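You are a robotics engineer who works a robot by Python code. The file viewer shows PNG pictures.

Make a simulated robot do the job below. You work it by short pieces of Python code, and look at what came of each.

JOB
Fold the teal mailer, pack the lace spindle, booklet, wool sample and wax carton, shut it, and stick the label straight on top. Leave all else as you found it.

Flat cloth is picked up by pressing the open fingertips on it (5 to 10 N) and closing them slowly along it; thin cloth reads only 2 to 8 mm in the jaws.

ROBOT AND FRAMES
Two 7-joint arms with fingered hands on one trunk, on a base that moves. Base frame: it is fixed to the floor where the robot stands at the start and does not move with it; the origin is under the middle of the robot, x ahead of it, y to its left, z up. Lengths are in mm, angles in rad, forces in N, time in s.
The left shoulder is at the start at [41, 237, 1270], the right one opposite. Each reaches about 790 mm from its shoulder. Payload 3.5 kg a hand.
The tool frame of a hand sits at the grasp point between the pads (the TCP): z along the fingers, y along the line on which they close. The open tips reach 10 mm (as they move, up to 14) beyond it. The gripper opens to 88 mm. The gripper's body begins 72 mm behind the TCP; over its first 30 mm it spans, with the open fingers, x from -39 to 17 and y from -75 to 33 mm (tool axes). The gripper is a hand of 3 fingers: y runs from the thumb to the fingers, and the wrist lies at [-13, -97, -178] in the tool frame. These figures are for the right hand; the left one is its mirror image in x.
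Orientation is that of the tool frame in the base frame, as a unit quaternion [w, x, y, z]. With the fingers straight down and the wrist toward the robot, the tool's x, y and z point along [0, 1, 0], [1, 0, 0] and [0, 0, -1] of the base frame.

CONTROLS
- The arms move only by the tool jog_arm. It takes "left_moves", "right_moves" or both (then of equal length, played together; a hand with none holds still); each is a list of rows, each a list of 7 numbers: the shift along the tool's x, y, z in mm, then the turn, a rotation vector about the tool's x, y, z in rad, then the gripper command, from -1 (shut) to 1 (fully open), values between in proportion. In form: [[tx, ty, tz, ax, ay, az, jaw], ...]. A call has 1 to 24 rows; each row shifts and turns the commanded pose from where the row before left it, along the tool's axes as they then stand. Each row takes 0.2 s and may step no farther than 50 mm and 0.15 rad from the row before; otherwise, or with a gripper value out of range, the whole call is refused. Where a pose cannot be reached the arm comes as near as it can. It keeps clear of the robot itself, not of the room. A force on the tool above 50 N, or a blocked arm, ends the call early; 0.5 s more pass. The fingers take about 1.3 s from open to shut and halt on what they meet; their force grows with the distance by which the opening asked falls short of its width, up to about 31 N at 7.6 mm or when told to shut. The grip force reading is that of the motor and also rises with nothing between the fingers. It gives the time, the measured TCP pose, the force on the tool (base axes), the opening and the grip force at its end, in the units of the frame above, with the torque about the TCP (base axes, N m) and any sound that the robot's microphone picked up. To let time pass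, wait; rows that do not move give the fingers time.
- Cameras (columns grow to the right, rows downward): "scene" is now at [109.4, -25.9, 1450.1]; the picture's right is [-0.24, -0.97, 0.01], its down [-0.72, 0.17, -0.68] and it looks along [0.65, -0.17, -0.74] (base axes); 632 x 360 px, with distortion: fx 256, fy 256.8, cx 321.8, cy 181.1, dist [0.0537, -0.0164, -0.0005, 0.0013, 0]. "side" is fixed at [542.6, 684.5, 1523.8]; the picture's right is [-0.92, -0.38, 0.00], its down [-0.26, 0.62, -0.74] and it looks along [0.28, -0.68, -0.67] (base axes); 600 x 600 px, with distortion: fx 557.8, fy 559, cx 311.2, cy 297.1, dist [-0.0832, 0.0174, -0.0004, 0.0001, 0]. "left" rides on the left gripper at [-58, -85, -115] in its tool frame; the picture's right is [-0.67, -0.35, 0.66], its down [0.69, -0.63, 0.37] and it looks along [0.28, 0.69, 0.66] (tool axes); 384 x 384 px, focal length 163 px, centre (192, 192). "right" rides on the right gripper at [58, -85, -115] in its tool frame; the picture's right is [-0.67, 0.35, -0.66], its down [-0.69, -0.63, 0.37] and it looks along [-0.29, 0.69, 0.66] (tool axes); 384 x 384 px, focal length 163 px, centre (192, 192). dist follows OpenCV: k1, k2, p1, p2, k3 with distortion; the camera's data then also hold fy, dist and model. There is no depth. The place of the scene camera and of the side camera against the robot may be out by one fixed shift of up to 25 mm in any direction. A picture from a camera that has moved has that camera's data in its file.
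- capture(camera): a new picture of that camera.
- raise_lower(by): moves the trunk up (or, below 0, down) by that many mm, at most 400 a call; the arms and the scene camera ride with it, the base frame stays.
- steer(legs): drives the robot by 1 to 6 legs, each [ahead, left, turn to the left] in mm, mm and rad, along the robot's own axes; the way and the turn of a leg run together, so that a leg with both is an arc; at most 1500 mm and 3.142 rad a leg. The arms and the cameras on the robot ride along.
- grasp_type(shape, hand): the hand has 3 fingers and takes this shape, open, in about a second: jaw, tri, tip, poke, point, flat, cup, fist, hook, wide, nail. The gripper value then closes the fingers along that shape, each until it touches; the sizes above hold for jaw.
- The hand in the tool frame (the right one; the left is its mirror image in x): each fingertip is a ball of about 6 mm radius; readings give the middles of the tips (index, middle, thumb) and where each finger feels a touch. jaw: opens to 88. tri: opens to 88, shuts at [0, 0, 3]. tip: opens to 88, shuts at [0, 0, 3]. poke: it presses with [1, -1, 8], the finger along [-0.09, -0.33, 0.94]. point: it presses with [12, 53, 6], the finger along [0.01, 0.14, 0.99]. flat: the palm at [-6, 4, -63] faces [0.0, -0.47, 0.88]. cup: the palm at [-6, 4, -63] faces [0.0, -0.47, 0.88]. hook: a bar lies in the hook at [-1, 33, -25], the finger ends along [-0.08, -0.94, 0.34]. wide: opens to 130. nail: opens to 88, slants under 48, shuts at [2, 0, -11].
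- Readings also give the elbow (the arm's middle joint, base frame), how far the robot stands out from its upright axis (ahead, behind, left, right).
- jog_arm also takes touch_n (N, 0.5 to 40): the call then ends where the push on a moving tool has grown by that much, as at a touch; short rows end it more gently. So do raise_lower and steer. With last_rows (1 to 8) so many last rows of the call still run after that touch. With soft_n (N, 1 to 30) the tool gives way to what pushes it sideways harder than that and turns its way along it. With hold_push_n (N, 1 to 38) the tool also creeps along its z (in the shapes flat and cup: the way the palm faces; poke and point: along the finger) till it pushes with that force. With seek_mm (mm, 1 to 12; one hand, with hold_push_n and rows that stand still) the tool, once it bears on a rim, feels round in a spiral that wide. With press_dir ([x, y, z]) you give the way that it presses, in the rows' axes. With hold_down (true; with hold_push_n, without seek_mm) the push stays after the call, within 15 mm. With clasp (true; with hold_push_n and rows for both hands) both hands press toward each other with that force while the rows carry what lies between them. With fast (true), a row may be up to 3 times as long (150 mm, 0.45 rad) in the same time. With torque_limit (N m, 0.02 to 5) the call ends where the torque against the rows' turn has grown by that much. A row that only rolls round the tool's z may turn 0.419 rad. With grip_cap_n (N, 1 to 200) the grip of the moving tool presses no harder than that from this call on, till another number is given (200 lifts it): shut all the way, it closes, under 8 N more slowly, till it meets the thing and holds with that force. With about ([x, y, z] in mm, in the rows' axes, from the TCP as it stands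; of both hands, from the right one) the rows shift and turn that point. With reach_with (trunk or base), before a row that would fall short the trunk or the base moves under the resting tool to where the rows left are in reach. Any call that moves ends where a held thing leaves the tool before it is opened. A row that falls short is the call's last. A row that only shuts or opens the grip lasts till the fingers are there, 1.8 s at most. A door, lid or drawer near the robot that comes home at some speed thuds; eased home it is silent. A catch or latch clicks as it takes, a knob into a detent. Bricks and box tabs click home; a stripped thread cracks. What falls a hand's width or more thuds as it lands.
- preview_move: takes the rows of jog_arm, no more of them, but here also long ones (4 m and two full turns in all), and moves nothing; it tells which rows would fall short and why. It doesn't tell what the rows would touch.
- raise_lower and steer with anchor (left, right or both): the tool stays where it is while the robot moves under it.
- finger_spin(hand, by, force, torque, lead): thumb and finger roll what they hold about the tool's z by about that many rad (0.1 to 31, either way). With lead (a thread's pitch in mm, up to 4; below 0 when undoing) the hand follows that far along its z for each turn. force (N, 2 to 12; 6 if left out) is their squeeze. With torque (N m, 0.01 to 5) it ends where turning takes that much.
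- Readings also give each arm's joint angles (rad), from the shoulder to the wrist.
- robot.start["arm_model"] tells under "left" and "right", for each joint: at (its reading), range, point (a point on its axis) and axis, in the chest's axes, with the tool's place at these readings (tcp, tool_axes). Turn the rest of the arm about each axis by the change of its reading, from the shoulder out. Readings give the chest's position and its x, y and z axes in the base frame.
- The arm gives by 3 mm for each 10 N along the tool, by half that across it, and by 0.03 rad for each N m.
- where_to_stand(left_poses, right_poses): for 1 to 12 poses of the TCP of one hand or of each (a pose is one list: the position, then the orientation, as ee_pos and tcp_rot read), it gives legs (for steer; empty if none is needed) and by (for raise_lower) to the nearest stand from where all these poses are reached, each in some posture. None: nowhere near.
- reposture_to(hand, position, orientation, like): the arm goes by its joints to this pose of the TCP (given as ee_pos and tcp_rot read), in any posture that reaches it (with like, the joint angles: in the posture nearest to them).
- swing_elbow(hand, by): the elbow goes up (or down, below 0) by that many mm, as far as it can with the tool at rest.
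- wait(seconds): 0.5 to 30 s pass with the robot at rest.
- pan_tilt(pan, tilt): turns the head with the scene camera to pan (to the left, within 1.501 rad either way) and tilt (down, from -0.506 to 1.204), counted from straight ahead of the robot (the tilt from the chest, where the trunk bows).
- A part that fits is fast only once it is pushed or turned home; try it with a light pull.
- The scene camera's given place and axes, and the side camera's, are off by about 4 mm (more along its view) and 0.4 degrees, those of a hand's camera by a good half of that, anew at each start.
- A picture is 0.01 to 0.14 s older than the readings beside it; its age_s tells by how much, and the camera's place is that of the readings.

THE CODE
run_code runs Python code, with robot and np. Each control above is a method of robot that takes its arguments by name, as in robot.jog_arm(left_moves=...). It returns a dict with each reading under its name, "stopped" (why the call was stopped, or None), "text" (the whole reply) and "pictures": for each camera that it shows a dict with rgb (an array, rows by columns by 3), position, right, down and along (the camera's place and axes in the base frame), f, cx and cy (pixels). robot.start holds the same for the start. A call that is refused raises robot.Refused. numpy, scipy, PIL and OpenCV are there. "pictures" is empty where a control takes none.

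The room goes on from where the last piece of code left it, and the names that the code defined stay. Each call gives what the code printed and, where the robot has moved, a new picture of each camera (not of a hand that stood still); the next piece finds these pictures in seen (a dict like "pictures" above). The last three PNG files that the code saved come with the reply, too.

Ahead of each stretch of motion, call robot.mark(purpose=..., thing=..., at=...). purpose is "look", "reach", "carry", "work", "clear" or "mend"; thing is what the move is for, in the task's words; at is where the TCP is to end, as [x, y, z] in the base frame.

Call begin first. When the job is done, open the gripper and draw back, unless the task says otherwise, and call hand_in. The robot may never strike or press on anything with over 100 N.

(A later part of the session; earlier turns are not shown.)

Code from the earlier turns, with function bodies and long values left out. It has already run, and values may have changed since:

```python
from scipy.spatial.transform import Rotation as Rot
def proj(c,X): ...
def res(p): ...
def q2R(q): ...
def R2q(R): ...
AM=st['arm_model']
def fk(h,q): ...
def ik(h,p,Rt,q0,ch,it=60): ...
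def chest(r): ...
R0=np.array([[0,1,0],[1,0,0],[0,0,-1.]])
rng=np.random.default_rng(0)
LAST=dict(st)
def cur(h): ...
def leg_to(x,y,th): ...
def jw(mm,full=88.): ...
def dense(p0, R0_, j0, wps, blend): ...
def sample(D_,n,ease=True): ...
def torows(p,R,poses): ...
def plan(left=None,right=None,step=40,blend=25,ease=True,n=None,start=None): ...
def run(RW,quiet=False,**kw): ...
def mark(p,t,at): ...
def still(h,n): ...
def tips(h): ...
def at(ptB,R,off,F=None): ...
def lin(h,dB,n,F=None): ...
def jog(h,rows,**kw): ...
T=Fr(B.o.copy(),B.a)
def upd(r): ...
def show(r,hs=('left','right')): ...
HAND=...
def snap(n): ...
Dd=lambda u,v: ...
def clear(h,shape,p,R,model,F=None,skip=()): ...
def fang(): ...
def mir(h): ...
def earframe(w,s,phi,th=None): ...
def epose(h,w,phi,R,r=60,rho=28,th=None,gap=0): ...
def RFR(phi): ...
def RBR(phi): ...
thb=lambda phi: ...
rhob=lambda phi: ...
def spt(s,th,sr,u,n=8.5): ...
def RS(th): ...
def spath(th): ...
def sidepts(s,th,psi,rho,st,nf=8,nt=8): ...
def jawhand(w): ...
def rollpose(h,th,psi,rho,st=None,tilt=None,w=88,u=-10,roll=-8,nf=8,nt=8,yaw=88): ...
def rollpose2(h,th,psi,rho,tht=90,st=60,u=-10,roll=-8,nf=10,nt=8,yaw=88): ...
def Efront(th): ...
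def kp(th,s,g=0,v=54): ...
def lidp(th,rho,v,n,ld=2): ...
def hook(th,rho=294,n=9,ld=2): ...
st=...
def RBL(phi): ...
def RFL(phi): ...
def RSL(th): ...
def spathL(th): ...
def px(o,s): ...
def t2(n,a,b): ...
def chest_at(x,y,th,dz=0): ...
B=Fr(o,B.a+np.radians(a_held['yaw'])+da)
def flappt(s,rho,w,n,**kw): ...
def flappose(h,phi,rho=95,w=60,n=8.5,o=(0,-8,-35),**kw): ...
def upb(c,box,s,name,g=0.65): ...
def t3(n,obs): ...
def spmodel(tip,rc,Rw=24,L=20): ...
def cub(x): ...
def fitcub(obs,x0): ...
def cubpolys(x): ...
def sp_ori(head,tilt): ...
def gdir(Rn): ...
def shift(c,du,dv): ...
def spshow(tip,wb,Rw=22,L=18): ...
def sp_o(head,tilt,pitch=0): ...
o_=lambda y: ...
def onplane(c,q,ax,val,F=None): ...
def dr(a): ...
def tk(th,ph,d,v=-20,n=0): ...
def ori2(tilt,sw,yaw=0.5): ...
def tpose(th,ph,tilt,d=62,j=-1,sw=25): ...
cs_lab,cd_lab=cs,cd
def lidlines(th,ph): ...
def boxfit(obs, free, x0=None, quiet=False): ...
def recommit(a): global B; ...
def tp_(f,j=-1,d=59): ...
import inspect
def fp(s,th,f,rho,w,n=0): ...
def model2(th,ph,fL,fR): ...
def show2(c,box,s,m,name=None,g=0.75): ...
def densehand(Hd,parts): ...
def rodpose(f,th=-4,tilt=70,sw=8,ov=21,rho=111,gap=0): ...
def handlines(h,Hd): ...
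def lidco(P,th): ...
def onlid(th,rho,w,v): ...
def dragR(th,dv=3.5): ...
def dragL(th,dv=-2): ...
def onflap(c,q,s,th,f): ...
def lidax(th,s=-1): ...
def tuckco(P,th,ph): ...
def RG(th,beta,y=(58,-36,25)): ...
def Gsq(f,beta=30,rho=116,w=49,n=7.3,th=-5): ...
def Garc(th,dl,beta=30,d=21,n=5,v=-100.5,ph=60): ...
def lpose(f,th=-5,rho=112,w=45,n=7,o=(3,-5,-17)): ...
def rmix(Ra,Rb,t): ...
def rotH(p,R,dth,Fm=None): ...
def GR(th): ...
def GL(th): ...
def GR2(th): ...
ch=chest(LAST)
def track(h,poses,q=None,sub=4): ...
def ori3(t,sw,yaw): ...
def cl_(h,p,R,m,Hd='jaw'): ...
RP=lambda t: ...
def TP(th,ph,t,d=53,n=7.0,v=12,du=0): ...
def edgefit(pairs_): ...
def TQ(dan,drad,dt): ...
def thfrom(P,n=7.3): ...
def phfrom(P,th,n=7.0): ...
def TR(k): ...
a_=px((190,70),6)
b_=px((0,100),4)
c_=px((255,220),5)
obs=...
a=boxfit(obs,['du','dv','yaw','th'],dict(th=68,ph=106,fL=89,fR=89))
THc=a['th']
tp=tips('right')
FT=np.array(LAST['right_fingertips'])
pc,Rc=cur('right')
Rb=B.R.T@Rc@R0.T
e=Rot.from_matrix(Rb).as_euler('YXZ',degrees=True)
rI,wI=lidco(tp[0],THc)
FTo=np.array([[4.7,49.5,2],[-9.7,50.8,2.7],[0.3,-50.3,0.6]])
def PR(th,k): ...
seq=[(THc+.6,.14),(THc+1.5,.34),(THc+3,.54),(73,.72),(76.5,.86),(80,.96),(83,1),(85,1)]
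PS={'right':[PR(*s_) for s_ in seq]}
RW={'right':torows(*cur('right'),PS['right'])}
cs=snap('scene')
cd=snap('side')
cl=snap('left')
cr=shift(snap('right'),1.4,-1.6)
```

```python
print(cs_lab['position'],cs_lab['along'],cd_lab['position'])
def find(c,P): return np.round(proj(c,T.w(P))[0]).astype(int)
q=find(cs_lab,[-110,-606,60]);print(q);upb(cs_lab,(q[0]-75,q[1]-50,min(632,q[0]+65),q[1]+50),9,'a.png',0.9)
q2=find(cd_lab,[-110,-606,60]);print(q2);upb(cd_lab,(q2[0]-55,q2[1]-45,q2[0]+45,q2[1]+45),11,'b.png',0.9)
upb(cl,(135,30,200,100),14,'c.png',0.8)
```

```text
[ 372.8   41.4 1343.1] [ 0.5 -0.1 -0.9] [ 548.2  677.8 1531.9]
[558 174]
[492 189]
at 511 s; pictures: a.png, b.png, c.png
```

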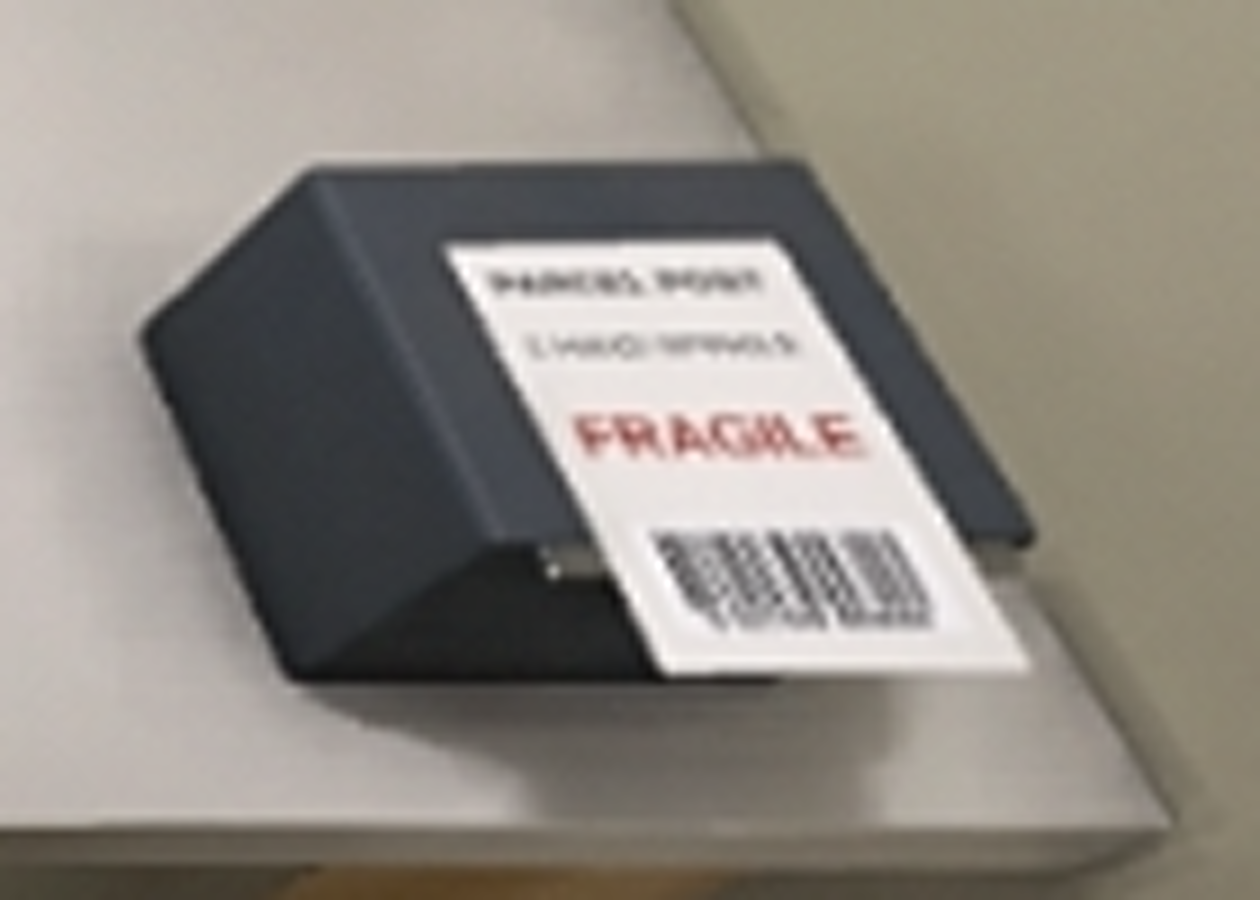

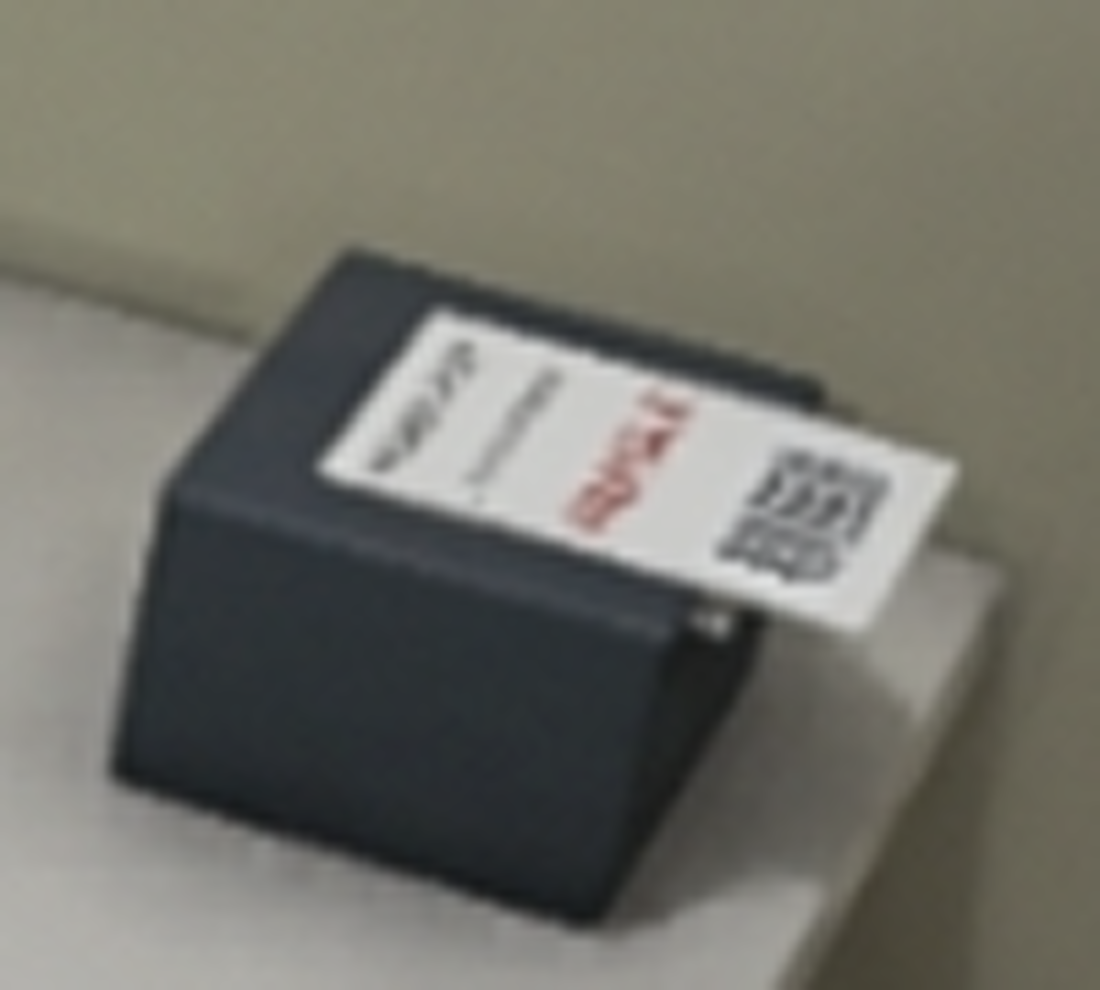

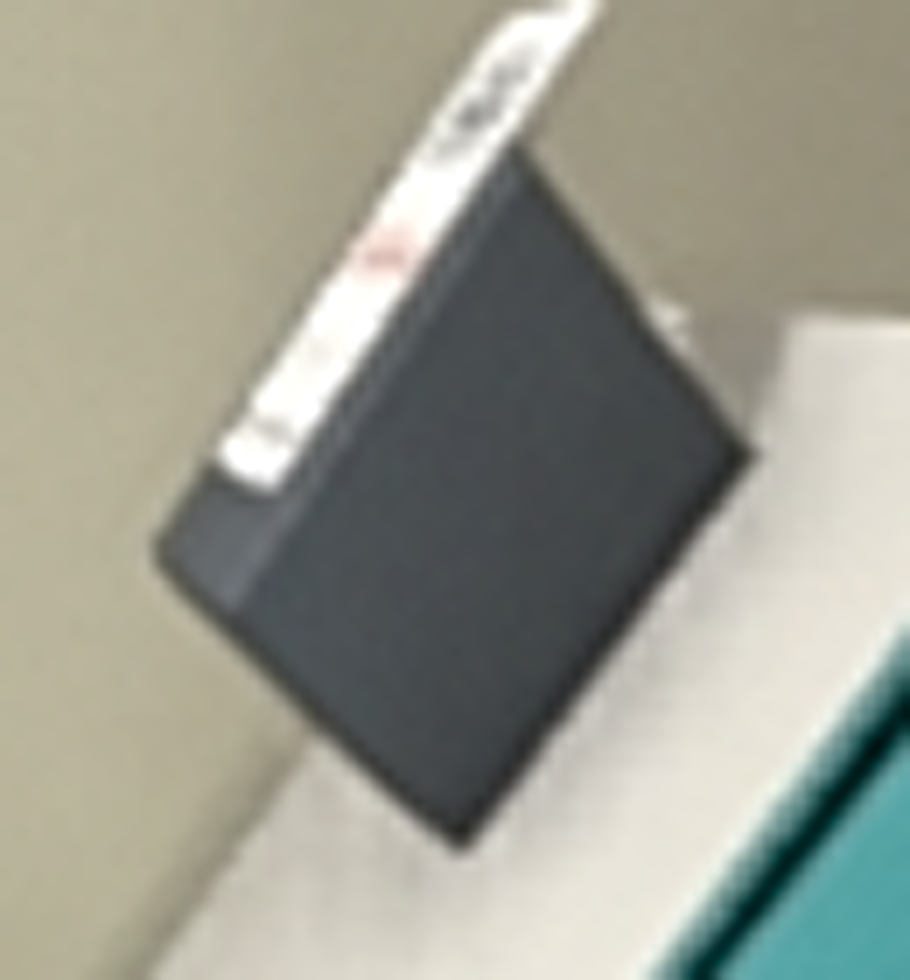

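```python
a_=px((558-75,174-50),9);b_=px((492-55,189-45),11)
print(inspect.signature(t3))
LC={}
for nm,qa,qb in (('farL',(444,245),(317,467)),('farR',(776,239),(441,308)),('nearL',(667,675),(855,633)),('nearR',(1031,672),(962,466)),('dispFL',(490,545),(680,625)),('dispFR',(1035,540),(826,388)),('dispBL',(315,168),(168,485)),('botFL',(290,683),(600,928)),('botBL',(140,340),(108,775)),('tablecorner',(1172,825),(1003,570)),('rod',(552,572),(712,625))):
    LC[nm]=t3(nm,[(cs_lab,a_(*qa)),(cd_lab,b_(*qb))])
print(LAST['chest position'] if 'chest position' in LAST else [k for k in LAST])
print(LAST['text'])
```

```text
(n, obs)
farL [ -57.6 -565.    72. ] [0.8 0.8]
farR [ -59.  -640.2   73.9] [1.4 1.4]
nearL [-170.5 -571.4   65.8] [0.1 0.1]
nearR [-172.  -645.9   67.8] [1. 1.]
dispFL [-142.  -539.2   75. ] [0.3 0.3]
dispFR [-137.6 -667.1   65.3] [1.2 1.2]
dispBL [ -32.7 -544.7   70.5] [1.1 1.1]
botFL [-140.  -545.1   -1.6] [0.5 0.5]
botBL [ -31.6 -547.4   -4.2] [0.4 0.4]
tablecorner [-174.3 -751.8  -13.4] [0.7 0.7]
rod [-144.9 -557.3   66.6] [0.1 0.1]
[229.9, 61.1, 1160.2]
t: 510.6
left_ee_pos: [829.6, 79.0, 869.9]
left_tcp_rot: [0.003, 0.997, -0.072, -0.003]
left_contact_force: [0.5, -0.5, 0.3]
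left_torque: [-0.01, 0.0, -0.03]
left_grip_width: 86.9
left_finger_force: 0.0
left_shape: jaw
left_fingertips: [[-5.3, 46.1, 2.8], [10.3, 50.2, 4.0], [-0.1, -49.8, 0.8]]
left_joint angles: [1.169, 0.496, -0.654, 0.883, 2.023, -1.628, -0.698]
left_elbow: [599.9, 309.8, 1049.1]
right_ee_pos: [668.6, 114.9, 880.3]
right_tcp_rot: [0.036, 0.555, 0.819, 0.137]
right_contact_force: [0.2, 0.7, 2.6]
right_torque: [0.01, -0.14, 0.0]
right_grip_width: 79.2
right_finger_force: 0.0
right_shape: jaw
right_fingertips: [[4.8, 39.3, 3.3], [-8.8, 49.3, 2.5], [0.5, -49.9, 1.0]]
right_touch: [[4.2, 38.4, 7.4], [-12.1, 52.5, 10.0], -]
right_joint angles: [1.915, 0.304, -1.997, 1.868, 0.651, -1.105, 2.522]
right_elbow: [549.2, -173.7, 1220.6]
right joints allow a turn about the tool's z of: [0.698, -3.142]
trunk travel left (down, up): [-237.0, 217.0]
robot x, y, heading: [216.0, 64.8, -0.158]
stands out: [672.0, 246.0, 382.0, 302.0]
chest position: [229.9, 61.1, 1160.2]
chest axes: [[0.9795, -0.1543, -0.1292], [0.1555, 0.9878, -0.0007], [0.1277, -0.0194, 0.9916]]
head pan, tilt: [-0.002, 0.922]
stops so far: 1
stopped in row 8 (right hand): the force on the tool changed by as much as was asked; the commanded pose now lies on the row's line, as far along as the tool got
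at 511 s; pictures: none, as the robot has not moved
```

```python
for nm,qa,qb in (('farL',(444,245),(317,467)),('farR',(776,239),(441,308)),('nearL',(667,675),(855,633)),('nearR',(1031,672),(962,466))):
    print(nm,onplane(cs_lab,a_(*qa),2,71,F=T),onplane(cd_lab,b_(*qb),2,71,F=T))
def oriT(t,sw,yaw=0,F=None):
    F=F or T;return F.R@Rot.from_euler('z',yaw,degrees=True).as_matrix()@Rot.from_euler('y',-t,degrees=True).as_matrix()@Rot.from_euler('x',sw,degrees=True).as_matrix()@R0
def trackT(h,poses,q=None,every=1):
    q=np.array(LAST[h+'_joint angles']) if q is None else q;ch=chest(LAST)
    for i,(p,R,j) in enumerate(poses):
        q,e,er,pts=ik(h,p,R,q,ch)
        if i%every==every-1 or i==len(poses)-1 or e>2: print(i,'tcp',T.l(p),'err %.0f'%e,np.round(q*57.3),'elb',T.l(pts[3]),'wr',T.l(pts[5]))
    return q
SW=8
preG=(T.w([-205,-602,73]),oriT(88,SW),jw(30))
wr=[(T.w([-126,4,135]),ori3(22,16,22),1.0),(T.w([-135,-290,125]),oriT(62,25),jw(50)),(T.w([-215,-555,80]),oriT(84,12),jw(30)),preG]
RW,PS=plan(right=wr,step=45,blend=60);print(len(PS['right']))
q=trackT('right',PS['right'],every=2)
grasp=(T.w([-163,-602,72]),oriT(88,SW),jw(30));q=trackT('right',[grasp],q)
place=(B.w([-48,4,115]),oriT(68,SW,F=B),-1)
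D=dense(grasp[0],grasp[1],-1,[(T.w([-260,-600,100]),oriT(85,SW),-1),(T.w([-200,-300,150]),oriT(75,SW),-1),(B.w([-55,0,150]),place[1],-1),place],50)
q=trackT('right',sample(D,24,False),q,every=2)
```

```text
farL [ -56.  -566.8   71. ] [ -57.9 -565.5   71. ]
farR [ -55.3 -645.2   71. ] [ -59.1 -643.    71. ]
nearL [-172.9 -566.4   71. ] [-171.8 -562.4   71. ]
nearR [-172.6 -643.3   71. ] [-173.6 -638.6   71. ]
17
1 tcp [-125.2   -8.3  121.7] err 0 [ 109.   23. -113.  118.   33.  -81.  155.] elb [-191.2 -315.6  425.3] wr [-258.2 -108.8  237.5]
3 tcp [-128.7  -84.6  132. ] err 0 [ 101.   34. -119.  130.   20. -101.  166.] elb [-191.7 -384.2  397.8] wr [-285.2 -187.1  210.8]
5 tcp [-131.4 -172.9  129. ] err 0 [  89.   49. -125.  135.   -3. -109.  170.] elb [-221.8 -475.3  355. ] wr [-303.9 -271.9  169.4]
7 tcp [-135.1 -261.   125.5] err 0 [  69.   66. -117.  131.  -33. -102.  170.] elb [-301.4 -567.   316.1] wr [-316.8 -351.4  126.9]
9 tcp [-152.  -346.2  115.5] err 0 [ 24.  77. -74. 125. -65. -81. 170.] elb [-438.5 -623.   270.7] wr [-337.4 -424.5   89.3]
10 tcp [-164.6 -388.   108.4] err 20 [ -7.  73. -41. 120. -81. -68. 170.] elb [-575.7 -599.5  212.2] wr [-357.6 -469.7   77.6]
11 tcp [-177.2 -429.7  101.3] err 30 [-13.  78. -38. 119. -77. -77. 170.] elb [-593.3 -607.7  238.2] wr [-381.7 -501.8   75.2]
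12 tcp [-189.8 -471.5   94.2] err 90 [ -37.   62.   -5.  112. -100.  -57.  170.] elb [-602.2 -624.   296.6] wr [-425.5 -566.5   77.4]
13 tcp [-201.9 -513.2   87.1] err 109 [ -43.   62.   -0.  108. -100.  -61.  170.] elb [-621.  -620.7  311.2] wr [-454.6 -602.5   77.7]
14 tcp [-207.7 -555.3   80.2] err 123 [ -46.   61.    3.  102. -100.  -64.  170.] elb [-634.9 -615.9  314. ] wr [-476.5 -632.6   74.9]
15 tcp [-206.7 -587.1   75.3] err 133 [ -46.   60.    4.   98. -100.  -65.  170.] elb [-643.1 -611.4  308.5] wr [-487.7 -651.8   70.3]
16 tcp [-205. -602.   73.] err 138 [ -45.   59.    5.   96. -100.  -66.  170.] elb [-646.4 -609.2  304.2] wr [-491.7 -659.7   67.4]
0 tcp [-163. -602.   72.] err 143 [ -38.   58.    4.   93. -100.  -62.  170.] elb [-629.  -610.5  279.7] wr [-453.3 -660.4   57.9]
0 tcp [-192.2 -601.4   80.4] err 134 [ -43.   58.    6.   96. -100.  -62.  170.] elb [-643.  -609.1  296.9] wr [-476.3 -655.5   67.6]
1 tcp [-220.8 -600.3   88.8] err 124 [ -49.   59.    7.  100. -100.  -64.  170.] elb [-654.1 -607.6  315.6] wr [-498.4 -651.    78.1]
2 tcp [-241.2 -592.5   96.3] err 114 [ -53.   59.    7.  102. -100.  -65.  170.] elb [-658.9 -607.2  329.3] wr [-510.9 -642.7   85.6]
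3 tcp [-250.9 -576.   102.8] err 103 [ -54.   60.    7.  106. -100.  -66.  170.] elb [-657.4 -608.6  335.2] wr [-511.  -629.2   88.8]
4 tcp [-250.2 -550.8  108.2] err 91 [ -52.   60.    5.  109. -100.  -67.  170.] elb [-650.3 -611.7  332. ] wr [-498.8 -609.    87.8]
5 tcp [-244.3 -521.4  113.1] err 79 [ -49.   61.    1.  113. -100.  -67.  170.] elb [-639.5 -615.3  322.3] wr [-481.  -583.8   84.8]
6 tcp [-238.4 -492.   118. ] err 64 [ -45.   61.   -3.  116. -100.  -67.  170.] elb [-626.2 -618.4  309. ] wr [-463.  -555.4   81.1]
7 tcp [-232.5 -462.7  122.9] err 44 [ -39.   60.   -9.  119. -100.  -67.  170.] elb [-609.5 -619.8  288. ] wr [-443.3 -520.7   75.7]
8 tcp [-226.7 -433.3  127.8] err 17 [-30.  62. -20. 122. -96. -72. 170.] elb [-573.7 -624.   269.2] wr [-423.8 -479.2   71.4]
9 tcp [-220.8 -403.9  132.7] err 0 [-25.  59. -25. 125. -97. -69. 166.] elb [-615.6 -586.9  212. ] wr [-411.  -441.1   72.5]
11 tcp [-209.  -345.1  142.5] err 0 [-19.  52. -31. 131. -94. -60. 148.] elb [-603.6 -566.8  175.8] wr [-401.2 -382.4   88.9]
13 tcp [-194.1 -287.   149. ] err 0 [-13.  43. -38. 134. -89. -54. 130.] elb [-584.3 -532.1  132.1] wr [-387.8 -324.8  101.4]
15 tcp [-174.1 -229.8  150. ] err 0 [ -6.  33. -43. 131. -83. -50. 115.] elb [-556.6 -486.    93.2] wr [-368.7 -269.1  107.8]
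17 tcp [-153.  -172.9  150. ] err 0 [  0.  22. -47. 126. -79. -49. 104.] elb [-526.4 -434.6   67.4] wr [-348.3 -213.8  113. ]
19 tcp [-132.  -115.9  150. ] err 0 [  6.  12. -49. 119. -75. -50.  97.] elb [-496.9 -382.1   54.9] wr [-327.8 -158.5  118.2]
21 tcp [-111.4  -61.6  146.9] err 0 [ 11.   3. -51. 109. -75. -52.  95.] elb [-470.3 -333.3   54.1] wr [-307.7 -105.8  119.9]
23 tcp [-95.5 -31.4 115. ] err 0 [ 15.  -1. -51.  98. -80. -53. 105.] elb [-454.  -311.3   57.7] wr [-291.9  -76.4   90.4]
at 511 s; pictures: none, as the robot has not moved
```

```python
lo,hi=np.array(AM['right']['range']).T
def allsol(h,p,R,N=120):
    lo,hi=np.array(AM[h]['range']).T;ch=chest(LAST);out=[]
    for _ in range(N):
        q0=lo+(hi-lo)*rng.uniform(.1,.9,7);q,e,er,pts=ik(h,p,R,q0,ch)
        if e<1 and er<0.01: out.append((q,pts))
    out.sort(key=lambda x:(np.sign(x[0][5]),T.l(x[1][3])[2]))
    last=None
    for q,pts in out:
        if last is None or np.abs(q-last).max()>0.25: print(np.round(q*57.3),'elb',np.round(T.l(pts[3])));last=q
for nm,ps in (('grasp',grasp),('place',place)):
    print(nm);allsol('right',ps[0],ps[1])
print(T.l(np.array(fk('right',np.array(LAST['right_joint angles']),chest(LAST))[-1][1])) if False else '')
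```

```text
grasp
[ 12.   6.  65.  73. 157. -95. -81.] elb [-472. -396.   59.]
[  36.    4.  105.   73.  142. -131.  -53.] elb [-365. -374.   88.]
[  -7.   27.   23.   72. -162.  -77. -115.] elb [-556. -485.   93.]
[  39.    5.  112.   73.  142. -139.  -47.] elb [-348. -376.   97.]
[  -7.   28.   20.   72. -159.  -77. -118.] elb [-559. -493.   97.]
[  45.    8.  122.   73.  146. -155.  -35.] elb [-324. -385.  114.]
[ -10.   40.    5.   72. -136.  -80. -130.] elb [-564. -534.  128.]
[  -6.   58.  -25.   72.  -99.  -95. -140.] elb [-536. -590.  186.]
[   8.   70.  -57.   73.  -67. -115. -138.] elb [-484. -614.  229.]
[  20.   73.  -80.   73.  -48. -129. -131.] elb [-449. -617.  246.]
[  29.   74.  -95.   73.  -34. -140. -124.] elb [-425. -614.  255.]
[  37.   73. -108.   73.  -19. -151. -115.] elb [-404. -610.  260.]
[ 11.   7.  63.  73. -78.  94.  41.] elb [-477. -399.   59.]
[  2.  13.  46.  73. -58.  84.  36.] elb [-517. -428.   65.]
[  22.    3.   83.   73. -103.  109.   41.] elb [-424. -378.   65.]
[ -0.  16.  41.  72. -51.  82.  34.] elb [-528. -440.   69.]
[  27.    3.   91.   73. -113.  116.   39.] elb [-403. -374.   72.]
[ -5.  22.  29.  72. -34.  78.  26.] elb [-548. -469.   83.]
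[  34.    3.  102.   73. -128.  128.   34.] elb [-373. -373.   84.]
[ -5.  23.  29.  72. -34.  78.  26.] elb [-549. -470.   84.]
[  36.    4.  106.   73. -133.  131.   32.] elb [-364. -374.   88.]
[ -6.  25.  25.  72. -28.  77.  23.] elb [-554. -480.   90.]
[  42.    7.  117.   73. -154.  146.   21.] elb [-336. -380.  105.]
[ -8.  32.  15.  72. -15.  77.  14.] elb [-562. -506.  107.]
[-10.  41.   3.  72.  -0.  80.   4.] elb [-564. -537.  131.]
[  0.  66. -42.  72.  32. 106. -27.] elb [-510. -607.  211.]
[ 10.  71. -61.  73.  37. 118. -36.] elb [-479. -615.  232.]
[ 20.  73. -79.  73.  39. 129. -45.] elb [-449. -617.  246.]
[ 31.  74. -97.  73.  38. 142. -53.] elb [-421. -614.  256.]
[  42.   71. -117.   73.   31.  162.  -69.] elb [-389. -604.  262.]
place
[ 11.  -4. -48.  97. -86. -47. 104.] elb [-472. -297.   57.]
[   4.  -11.  -41.   97. -103.  -35.  106.] elb [-509. -262.   62.]
[ 22.   5. -58.  98. -69. -65. 108.] elb [-416. -334.   65.]
[  -5.  -21.  -34.   97. -132.  -23.  119.] elb [-541. -219.   79.]
[ 31.  10. -66.  98. -56. -78. 114.] elb [-372. -352.   82.]
[ 43.  14. -77.  98. -40. -95. 125.] elb [-319. -361.  114.]
[  64.   15.  -97.   99.   -7. -125.  152.] elb [-243. -341.  191.]
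[  84.    9. -115.   98.   36. -152. -170.] elb [-208. -286.  268.]
[  11.   -4.  -48.   97.   69.   47. -101.] elb [-474. -296.   57.]
[  21.    4.  -57.   98.   75.   63. -107.] elb [-422. -331.   64.]
[ -3. -19. -36.  97.  43.  25. -78.] elb [-535. -229.   74.]
[  37.   12.  -71.   98.   81.   87. -111.] elb [-346. -359.   96.]
[  54.   16.  -87.   99.   84.  110. -114.] elb [-277. -357.  151.]
[  79.   11. -111.   98.   88.  145. -117.] elb [-214. -303.  248.]
at 511 s; pictures: none, as the robot has not moved
```

```python
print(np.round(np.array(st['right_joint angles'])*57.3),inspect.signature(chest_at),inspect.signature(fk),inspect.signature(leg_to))
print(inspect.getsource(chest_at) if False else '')
ch=chest(LAST)
qg=ik('right',grasp[0],grasp[1],np.radians([-5,22,29,72,-34,78,26]),ch)[0]
print('carry in the other branch');q=trackT('right',sample(D,24,False),qg,every=3)
res=fk('right',qg,ch);print(type(res),len(res))
for w_ in ([[*grasp[0],*R2q(grasp[1])]] if 'R2q' in globals() else []): pass
def quat(R): x,y,z,w=Rot.from_matrix(R).as_quat();return [float(w),float(x),float(y),float(z)]
print(robot.where_to_stand(right_poses=[[*map(float,grasp[0]),*quat(grasp[1])],[*map(float,place[0]),*quat(place[1])]])['text'])
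```

```text
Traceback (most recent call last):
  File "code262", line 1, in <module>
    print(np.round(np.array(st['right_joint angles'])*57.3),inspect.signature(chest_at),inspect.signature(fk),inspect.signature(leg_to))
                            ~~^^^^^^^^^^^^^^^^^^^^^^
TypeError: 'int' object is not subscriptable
at 511 s; pictures: none, as the robot has not moved
```

```python
st=robot.start
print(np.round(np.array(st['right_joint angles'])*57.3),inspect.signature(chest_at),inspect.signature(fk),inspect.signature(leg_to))
ch=chest(LAST)
qg=ik('right',grasp[0],grasp[1],np.radians([-5,22,29,72,-34,78,26]),ch)[0]
print('carry in the other branch');q=trackT('right',sample(D,24,False),qg,every=3)
res=fk('right',qg,ch);print([np.shape(x) for x in res])
def quat(R): x,y,z,w=Rot.from_matrix(R).as_quat();return [float(w),float(x),float(y),float(z)]
print(robot.where_to_stand(right_poses=[[*map(float,grasp[0]),*quat(grasp[1])],[*map(float,place[0]),*quat(place[1])]])['text'])
```

```text
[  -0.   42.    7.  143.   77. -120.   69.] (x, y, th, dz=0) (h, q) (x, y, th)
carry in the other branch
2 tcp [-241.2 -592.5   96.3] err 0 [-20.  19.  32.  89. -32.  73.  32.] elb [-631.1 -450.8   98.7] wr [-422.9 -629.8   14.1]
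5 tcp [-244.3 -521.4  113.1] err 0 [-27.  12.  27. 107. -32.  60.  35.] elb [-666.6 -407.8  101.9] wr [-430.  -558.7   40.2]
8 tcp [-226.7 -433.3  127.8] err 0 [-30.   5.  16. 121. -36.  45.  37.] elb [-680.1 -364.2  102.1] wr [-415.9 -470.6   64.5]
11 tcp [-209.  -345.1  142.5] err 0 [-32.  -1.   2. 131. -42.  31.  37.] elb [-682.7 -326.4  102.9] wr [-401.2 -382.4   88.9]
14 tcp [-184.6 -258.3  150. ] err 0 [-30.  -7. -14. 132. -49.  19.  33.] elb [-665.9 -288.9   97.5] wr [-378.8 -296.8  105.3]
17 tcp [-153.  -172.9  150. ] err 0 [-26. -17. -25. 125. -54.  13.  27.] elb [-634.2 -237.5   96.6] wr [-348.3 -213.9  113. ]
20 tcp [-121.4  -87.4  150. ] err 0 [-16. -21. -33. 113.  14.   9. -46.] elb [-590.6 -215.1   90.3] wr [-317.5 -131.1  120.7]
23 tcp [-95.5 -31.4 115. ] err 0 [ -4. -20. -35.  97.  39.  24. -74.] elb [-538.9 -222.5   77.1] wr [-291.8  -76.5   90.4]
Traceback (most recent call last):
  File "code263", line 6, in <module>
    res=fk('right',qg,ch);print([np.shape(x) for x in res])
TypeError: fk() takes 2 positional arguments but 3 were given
at 511 s; pictures: none, as the robot has not moved
```

```python
res=fk('right',qg);print([np.shape(x) for x in res]);print([np.shape(x) for x in ch])
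def fkw(h,q):
    p,R,pts=fk(h,q)[:3];o,A=chest(LAST);return o+A@p,A@R,o+np.array(pts)@A.T
p,R,pts=fkw('right',np.array(LAST['right_joint angles']));print(p,cur('right')[0],T.l(pts))
```

```text
[(3,), (3, 3), (7, 3), (7, 3)]
[(3,), (3, 3)]
[667.3 116.6 882.4] [668.6 114.9 880.3] [[-510.7 -272.7  354.2]
 [-489.5 -332.4  377.2]
 [-401.3 -324.6  395.4]
 [-193.7 -284.4  418.9]
 [-186.5 -212.1  356.3]
 [-229.4  -77.   223.3]
 [-193.5  -52.   190.1]]
at 511 s; pictures: none, as the robot has not moved
```

```python
def jpath(qa,qb,n=16,show_=True):
    pa=fkw('right',qa)[0];pb=fkw('right',qb)[0];worst=0;low=1e9
    for k in np.linspace(0,1,n):
        q=qa+(qb-qa)*k;p,R,pts=fkw('right',q)
        t_=np.clip((p-pa)@(pb-pa)/((pb-pa)@(pb-pa)),0,1);dev=np.linalg.norm(p-pa-t_*(pb-pa));worst=max(worst,dev);low=min(low,T.l(p)[2])
        if show_: print('%.2f'%k,'tcp',np.round(T.l(p)),'dev %.0f'%dev,'wr',np.round(T.l(pts[5])),'elb',np.round(T.l(pts[3])),'cam',np.round(T.l(p+R@[62,-92,-120])),'z',np.round(T.R.T@R[:,2],1))
    return round(worst),round(low)
qnow=np.array(LAST['right_joint angles'])
up1=(T.w([-126,-20,150]),ori3(20,16,26))
qa=ik('right',*up1,qnow,ch)[0];print(np.round(qa*57.3))
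pre2=(T.w([-235,-590,85]),oriT(88,SW))
for like in ([-15,22,29,88,-32,76,28],[-15,45,-5,88,5,80,0],[5,72,-55,88,35,115,-35],[10,8,65,88,-80,92,42]):
    qb=ik('right',*pre2,np.radians(like),ch)[0];print(np.round(qb*57.3),jpath(qa,qb,show_=False))
qb=ik('right',*pre2,np.radians([-15,22,29,88,-32,76,28]),ch)[0];jpath(qa,qb)
```

```text
[ 114.   29. -113.  122.   32.  -74.  151.]
[-17.  20.  30.  84. -31.  78.  27.] (190, 85)
[-24.  44.   1.  84.   6.  85.  -4.] (108, 76)
[ -6.  75. -51.  85.  29. 123. -44.] (99, 57)
[  3.   0.  66.  85. -78.  97.  47.] (363, 85)
0.00 tcp [-126.  -20.  150.] dev 0 wr [-252. -126.  269.] elb [-198. -335.  459.] cam [-269.  -44.  225.] z [ 0.3  0.3 -0.9]
0.07 tcp [-162.   29.  148.] dev 61 wr [-255. -105.  268.] elb [-189. -343.  416.] cam [-289.  -22.  237.] z [ 0.1  0.4 -0.9]
0.13 tcp [-187.   70.  165.] dev 110 wr [-252.  -90.  272.] elb [-187. -352.  372.] cam [-298.   -9.  257.] z [ 0.   0.6 -0.8]
0.20 tcp [-199.   97.  196.] dev 145 wr [-241.  -84.  278.] elb [-191. -362.  329.] cam [-295.   -6.  278.] z [-0.1  0.7 -0.7]
0.27 tcp [-193.  108.  232.] dev 166 wr [-223.  -86.  282.] elb [-201. -373.  287.] cam [-281.  -13.  297.] z [-0.2  0.8 -0.6]
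0.33 tcp [-171.  101.  268.] dev 175 wr [-199.  -99.  282.] elb [-216. -384.  247.] cam [-259.  -31.  308.] z [-0.2  0.9 -0.5]
0.40 tcp [-138.   76.  295.] dev 174 wr [-173. -123.  275.] elb [-238. -395.  209.] cam [-231.  -58.  310.] z [-0.1  0.9 -0.3]
0.47 tcp [-98.  32. 309.] dev 170 wr [-147. -158.  258.] elb [-265. -406.  175.] cam [-202.  -93.  299.] z [-0.   1.  -0.2]
0.53 tcp [-59. -28. 308.] dev 171 wr [-127. -204.  232.] elb [-298. -417.  144.] cam [-177. -137.  276.] z [ 0.1  1.  -0.1]
0.60 tcp [ -28. -101.  290.] dev 184 wr [-116. -258.  197.] elb [-335. -427.  118.] cam [-159. -187.  243.] z [0.3 1.  0. ]
0.67 tcp [ -12. -184.  260.] dev 190 wr [-120. -320.  155.] elb [-376. -436.   98.] cam [-152. -243.  200.] z [0.4 0.9 0.1]
0.73 tcp [ -14. -272.  220.] dev 183 wr [-141. -385.  110.] elb [-421. -444.   83.] cam [-160. -303.  152.] z [0.6 0.8 0.1]
0.80 tcp [ -39. -360.  177.] dev 162 wr [-182. -452.   66.] elb [-469. -449.   75.] cam [-184. -365.  103.] z [0.8 0.6 0.1]
0.87 tcp [ -85. -446.  136.] dev 124 wr [-242. -517.   29.] elb [-519. -453.   74.] cam [-227. -428.   58.] z [0.9 0.5 0.1]
0.93 tcp [-152. -523.  104.] dev 70 wr [-320. -577.    4.] elb [-568. -454.   80.] cam [-288. -489.   21.] z [0.9 0.3 0. ]
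1.00 tcp [-235. -590.   85.] dev 0 wr [-413. -627.   -6.] elb [-618. -452.   94.] cam [-366. -545.   -2.] z [ 1.   0.1 -0. ]
at 511 s; pictures: none, as the robot has not moved
```

```python
def boxd(P,lo_,hi_): d=np.maximum(np.maximum(np.array(lo_)-P,P-np.array(hi_)),0);return np.linalg.norm(d,axis=-1)
def roomclear(p,R,pts,w=88):
    Hd=HAND['jaw'] if w>80 else jawhand(w)
    X=np.array([s_[0] for k in Hd for s_ in Hd[k]]);rad=np.array([s_[1] for k in Hd for s_ in Hd[k]]);Wd=p+X@R.T
    if pts is not None:
        A=np.concatenate([np.linspace(pts[1],pts[3],5),np.linspace(pts[3],pts[5],6)]);Wd=np.r_[Wd,A];rad=np.r_[rad,[60]*5,np.linspace(60,45,6)]
    Pt=T.l(Wd);Pb=B.l(Wd)
    return dict(table=round((boxd(Pt,[-177,-748,-30],[400,360,-2])-rad).min()),box=round((boxd(Pb,[-86,-139,0],[84,139,86])-rad).min()),disp=round((boxd(Pt,[-148,-668,0],[-30,-543,72])-rad).min()),lab=round((boxd(Pt,[-174,-645,69],[-56,-564,72])-rad).min()),wall=round((Pt[:,1]+748-rad).min()))
def jclear(qa,qb,n=30):
    o={}
    for k in np.linspace(0,1,n):
        p,R,pts=fkw('right',qa+(qb-qa)*k)
        for a_,b_ in roomclear(p,R,pts).items(): o[a_]=min(o.get(a_,1e9),b_)
    return o
for P2 in ([-235,-590,85],[-245,-585,110]):
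  pre2=(T.w(P2),oriT(88,SW))
  for like in ([-20,32,15,88,-15,78,14],[-24,44,1,84,6,85,-4],[-20,60,-22,85,22,100,-25]):
    qb=ik('right',*pre2,np.radians(like),ch)[0];print(P2,np.round(qb*57.3),T.l(fkw('right',qb)[2][3]),jpath(qa,qb,show_=False),jclear(qa,qb))
pre2=(T.w([-235,-590,90]),oriT(88,SW));qb=ik('right',*pre2,np.radians([-24,44,1,84,6,85,-4]),ch)[0];jpath(qa,qb)
```

```text
[-235, -590, 85] [-22.  30.  17.  84. -13.  78.  13.] [-632.5 -494.8  123.4] (143, 85) {'table': 2, 'box': 46, 'disp': 30, 'lab': 34, 'wall': 70}
[-235, -590, 85] [-24.  44.   1.  84.   6.  85.  -4.] [-628.8 -546.4  165.4] (108, 76) {'table': -1, 'box': 3, 'disp': 39, 'lab': 44, 'wall': 70}
[-235, -590, 85] [-21.  61. -21.  84.  22. 101. -25.] [-592.2 -597.5  216.6] (85, 62) {'table': 1, 'box': 0, 'disp': 47, 'lab': 50, 'wall': 70}
[-245, -585, 110] [-26.  30.  19.  91. -10.  74.  15.] [-652.7 -493.3  133.4] (134, 110) {'table': 22, 'box': 46, 'disp': 39, 'lab': 33, 'wall': 75}
[-245, -585, 110] [-29.  46.   4.  91.  10.  81.  -4.] [-648.2 -549.4  181.6] (97, 96) {'table': 19, 'box': 13, 'disp': 50, 'lab': 43, 'wall': 75}
[-245, -585, 110] [-26.  65. -18.  91.  25. 100. -27.] [-605.1 -605.1  240.6] (85, 79) {'table': 20, 'box': 8, 'disp': 62, 'lab': 51, 'wall': 75}
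0.00 tcp [-126.  -20.  150.] dev 0 wr [-252. -126.  269.] elb [-198. -335.  459.] cam [-269.  -44.  225.] z [ 0.3  0.3 -0.9]
0.07 tcp [-152.    6.  130.] dev 42 wr [-248. -117.  261.] elb [-190. -352.  415.] cam [-279.  -35.  225.] z [ 0.1  0.4 -0.9]
0.13 tcp [-172.   29.  125.] dev 72 wr [-239. -113.  254.] elb [-189. -371.  370.] cam [-281.  -32.  230.] z [-0.   0.4 -0.9]
0.20 tcp [-182.   45.  130.] dev 88 wr [-225. -116.  246.] elb [-195. -390.  327.] cam [-276.  -37.  236.] z [-0.1  0.5 -0.8]
0.27 tcp [-180.   51.  142.] dev 90 wr [-209. -127.  235.] elb [-208. -409.  286.] cam [-264.  -50.  239.] z [-0.2  0.6 -0.7]
0.33 tcp [-167.   46.  155.] dev 78 wr [-191. -145.  220.] elb [-228. -429.  247.] cam [-248.  -71.  236.] z [-0.2  0.7 -0.6]
0.40 tcp [-145.   26.  165.] dev 52 wr [-175. -171.  200.] elb [-254. -447.  212.] cam [-230.  -99.  225.] z [-0.2  0.8 -0.5]
0.47 tcp [-118.   -8.  168.] dev 23 wr [-163. -206.  174.] elb [-286. -465.  181.] cam [-215. -134.  207.] z [-0.1  0.9 -0.4]
0.53 tcp [-92. -56. 164.] dev 43 wr [-157. -247.  144.] elb [-323. -482.  156.] cam [-204. -174.  181.] z [ 0.   1.  -0.3]
0.60 tcp [ -72. -117.  152.] dev 72 wr [-160. -295.  111.] elb [-364. -497.  137.] cam [-200. -219.  150.] z [ 0.2  1.  -0.2]
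0.67 tcp [ -62. -189.  134.] dev 94 wr [-175. -349.   78.] elb [-408. -510.  124.] cam [-205. -267.  115.] z [ 0.4  0.9 -0.2]
0.73 tcp [ -66. -269.  114.] dev 106 wr [-201. -405.   46.] elb [-453. -522.  119.] cam [-219. -319.   81.] z [ 0.5  0.8 -0.1]
0.80 tcp [ -87. -353.   96.] dev 104 wr [-240. -463.   20.] elb [-500. -532.  120.] cam [-242. -373.   50.] z [ 0.7  0.7 -0.1]
0.87 tcp [-123. -437.   83.] dev 85 wr [-289. -521.    2.] elb [-546. -539.  129.] cam [-275. -430.   24.] z [ 0.8  0.5 -0.1]
0.93 tcp [-173. -517.   80.] dev 50 wr [-348. -576.   -6.] elb [-590. -545.  145.] cam [-317. -487.    7.] z [ 0.9  0.3 -0.1]
1.00 tcp [-235. -590.   90.] dev 0 wr [-413. -627.   -1.] elb [-631. -548.  168.] cam [-366. -545.    3.] z [ 1.   0.1 -0. ]
at 511 s; pictures: none, as the robot has not moved
```

```python
up1=(T.w([-128,-70,175]),ori3(30,18,26),jw(30))
RW,PS=plan(right=[(cur('right')[0]+B.d([-4,-6,40]),ori3(14,13,26),jw(70)),up1],step=36,blend=25)
qa=trackT('right',PS['right'],every=2)
pre2=(T.w([-248,-585,128]),oriT(86,SW))
for like in ([-28,30,19,91,-10,74,15],[-29,38,12,91,0,77,5],[-29,46,4,91,10,81,-4]):
    qb=ik('right',*pre2,np.radians(like),ch)[0];print(np.round(qb*57.3),T.l(fkw('right',qb)[2][3]),jpath(qa,qb,show_=False),jclear(qa,qb))
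print([clear('right','jaw',p,R,model2(92,88,89,89))['thumb'] for p,R,j in PS['right']])
mark('reach','label',pre2[0])
r=run(RW)
cs=snap('scene');cd=snap('side');cr=shift(snap('right'),1.4,-1.6)
upb(cs,(190,70,410,220),6,'a.png',0.6)
```

```text
1 tcp [-123.9    3.7  118.9] err 0 [ 113.   22. -113.  115.   37.  -69.  147.] elb [-195.8 -303.8  444.2] wr [-240.8  -94.6  252.6]
3 tcp [-126.6  -42.9  155.7] err 0 [ 113.   32. -115.  127.   28.  -80.  153.] elb [-198.  -354.2  455.3] wr [-261.3 -150.1  263.2]
5 tcp [-128.  -70.  175.] err 0 [ 112.   38. -117.  133.   22.  -86.  154.] elb [-202.7 -384.4  458.3] wr [-270.7 -181.8  266.2]
[-29.  32.  20.  97.  -7.  68.  18.] [-666.7 -498.1  145.9] (124, 125) {'table': 47, 'box': 61, 'disp': 45, 'lab': 38, 'wall': 75}
[-31.  39.  13.  97.   4.  71.   7.] [-667.5 -527.1  171.9] (111, 117) {'table': 45, 'box': 35, 'disp': 52, 'lab': 42, 'wall': 75}
[-33.  48.   6.  97.  14.  77.  -3.] [-660.5 -555.8  199.8] (105, 106) {'table': 44, 'box': 8, 'disp': 58, 'lab': 46, 'wall': 75}
['20 front', '29 front', '39 front', '50 front', '59 front', '63 front']
t 513.0 stopped None
  ( left F [ 0.  -0.4  0.4] hold None elb h 246 )
  right B [-80.7 -33.9 173.2] F [-0.4  0.2 -1. ] w 31.3 gf 9.0 elb [-168.6 -361.9  434.7] q [ 107.   40. -112.  133.   23.  -86.  148.]
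at 513 s; pictures: scene, right, side, a.png
```

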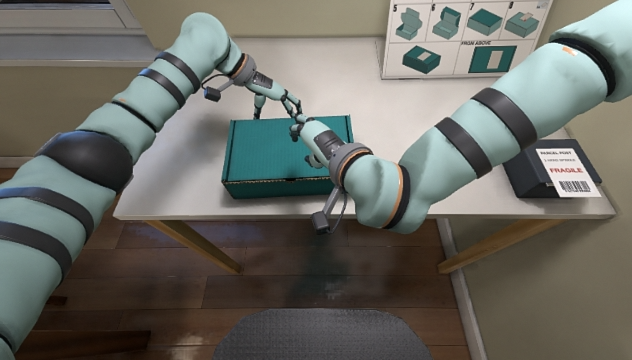

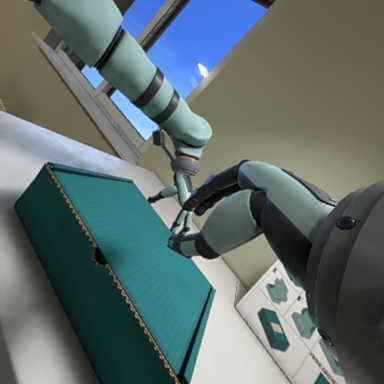

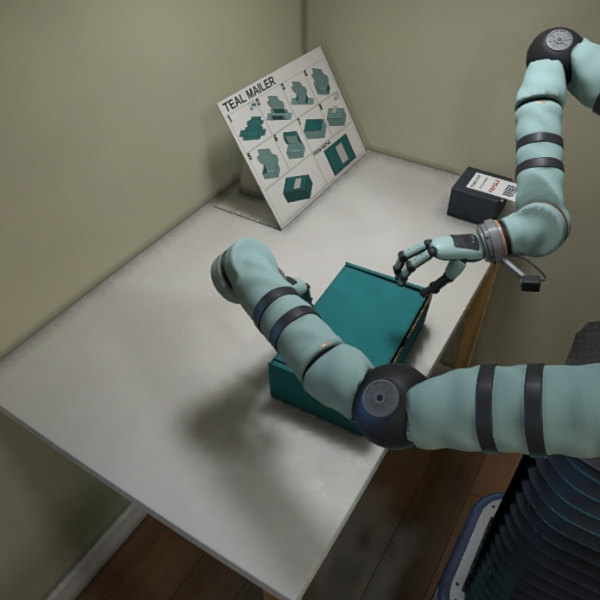

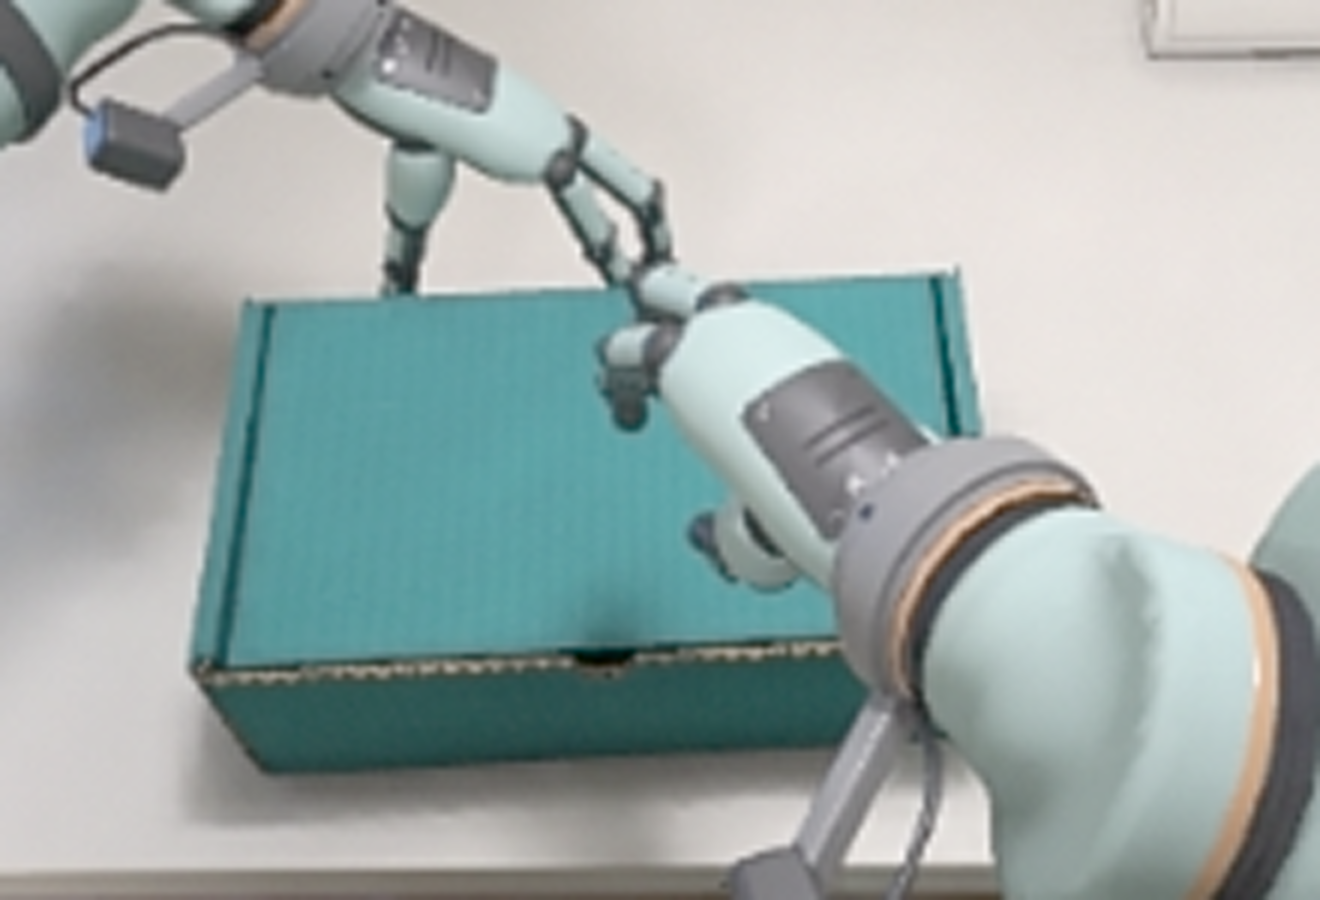

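```python
ch=chest(LAST);qa=np.array(LAST['right_joint angles'])
qb=ik('right',*pre2,np.radians([-29,33,19,97,-5,68,16]),ch)[0];cc=jclear(qa,qb);print(np.round(qb*57.3),jpath(qa,qb,show_=False),cc)
assert min(cc.values())>25
mark('reach','label',pre2[0])
r=upd(robot.reposture_to(hand='right',position=[float(x) for x in pre2[0]],orientation=quat(pre2[1]),like=[float(x) for x in qb]));show(r)
print(T.l(cur('right')[0]),T.l(np.array(LAST['right_elbow'])))
cs=snap('scene');cd=snap('side');cr=shift(snap('right'),1.4,-1.6)
upb(cr,(0,0,384,384),3,'a.png',0.8);upb(cs,(480,110,632,260),7,'b.png',0.8)
```

```text
[-30.  33.  19.  97.  -5.  68.  16.] (106, 123) {'table': 49, 'box': 58, 'disp': 45, 'lab': 39, 'wall': 75}
Traceback (most recent call last):
  File "code268", line 5, in <module>
    r=upd(robot.reposture_to(hand='right',position=[float(x) for x in pre2[0]],orientation=quat(pre2[1]),like=[float(x) for x in qb]));show(r)
                                                                                           ^^^^
NameError: name 'quat' is not defined
at 513 s; pictures: none, as the robot has not moved
```

```python
def quat(R): x,y,z,w=Rot.from_matrix(R).as_quat();return [float(w),float(x),float(y),float(z)]
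assert np.allclose(q2R(quat(pre2[1])),pre2[1],atol=1e-6)
mark('reach','label',pre2[0])
r=upd(robot.reposture_to(hand='right',position=[float(x) for x in pre2[0]],orientation=quat(pre2[1]),like=[float(x) for x in qb]));show(r)
print(T.l(cur('right')[0]),T.l(np.array(LAST['right_elbow'])))
cs=snap('scene');cd=snap('side');cr=shift(snap('right'),1.4,-1.6)
upb(cr,(0,0,384,384),3,'a.png',0.8);upb(cs,(480,110,632,260),7,'b.png',0.8)
```

```text
Traceback (most recent call last):
  File "code269", line 4, in <module>
    r=upd(robot.reposture_to(hand='right',position=[float(x) for x in pre2[0]],orientation=quat(pre2[1]),like=[float(x) for x in qb]));show(r)
          ~~~~~~~~~~~~~~~~~~^^^^^^^^^^^^^^^^^^^^^^^^^^^^^^^^^^^^^^^^^^^^^^^^^^^^^^^^^^^^^^^^^^^^^^^^^^^^^^^^^^^^^^^^^^^^^^^^^^^^^^^^^
Refused: it found no way there; nothing moved
at 513 s; pictures: scene, side
```

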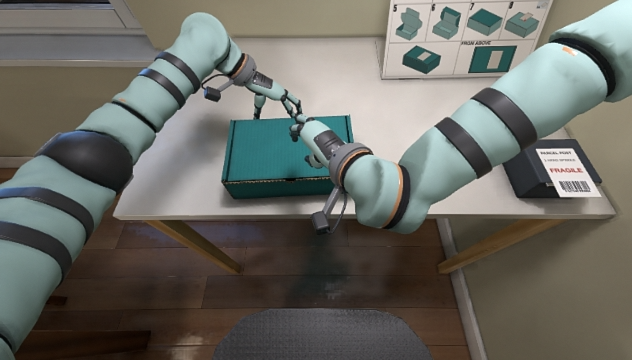

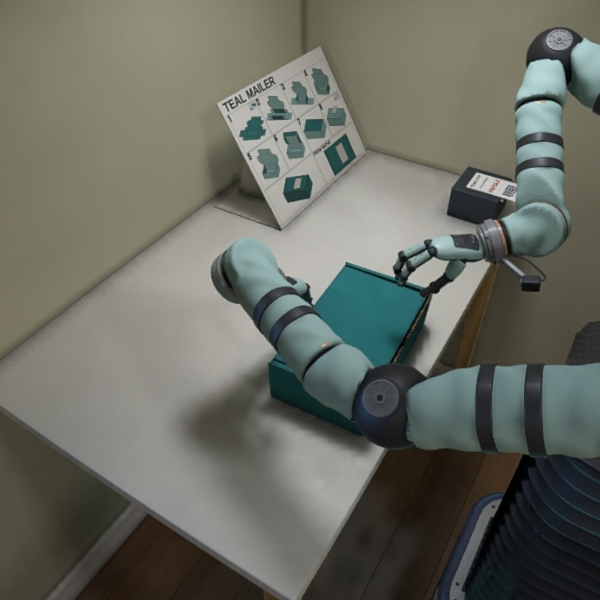

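```python
for nm,ps in (('pre2',pre2),('grasp',grasp),('mid',(T.w([-250,-420,160]),oriT(86,SW))),('near',(T.w([-200,-200,170]),oriT(80,SW)))):
    rows=torows(*cur('right'),[(ps[0],ps[1],jw(30))])
    print(nm,robot.preview_move(right_moves=rows)['text'].split('\nleft fingertips')[0].split('\nright fingertips')[0]);print()
print(robot.where_to_stand(right_poses=[[*map(float,grasp[0]),*quat(grasp[1])],[*map(float,place[0]),*quat(place[1])]])['text'])
print(robot.where_to_stand(right_poses=[[*map(float,grasp[0]),*quat(grasp[1])],[*map(float,pre2[0]),*quat(pre2[1])]])['text'])
```

```text
pre2 right hand would fall short: row 1 (row 1: the arm would meet the robot's body; short by 391.0 mm and 0.733 rad; another posture of the arm reaches the last pose; with reach_with the robot looks for a place from which the rows are in reach)

grasp every row is in reach

mid right hand would fall short: row 1 (row 1: joint 4, 7 at its end (1 is at the shoulder); short by 280.0 mm and 0.75 rad; another posture of the arm reaches the last pose; with reach_with the robot looks for a place from which the rows are in reach)

near every row is in reach

legs: []
by: -100.0
legs: []
by: -100.0
at 513 s; pictures: scene, side
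```

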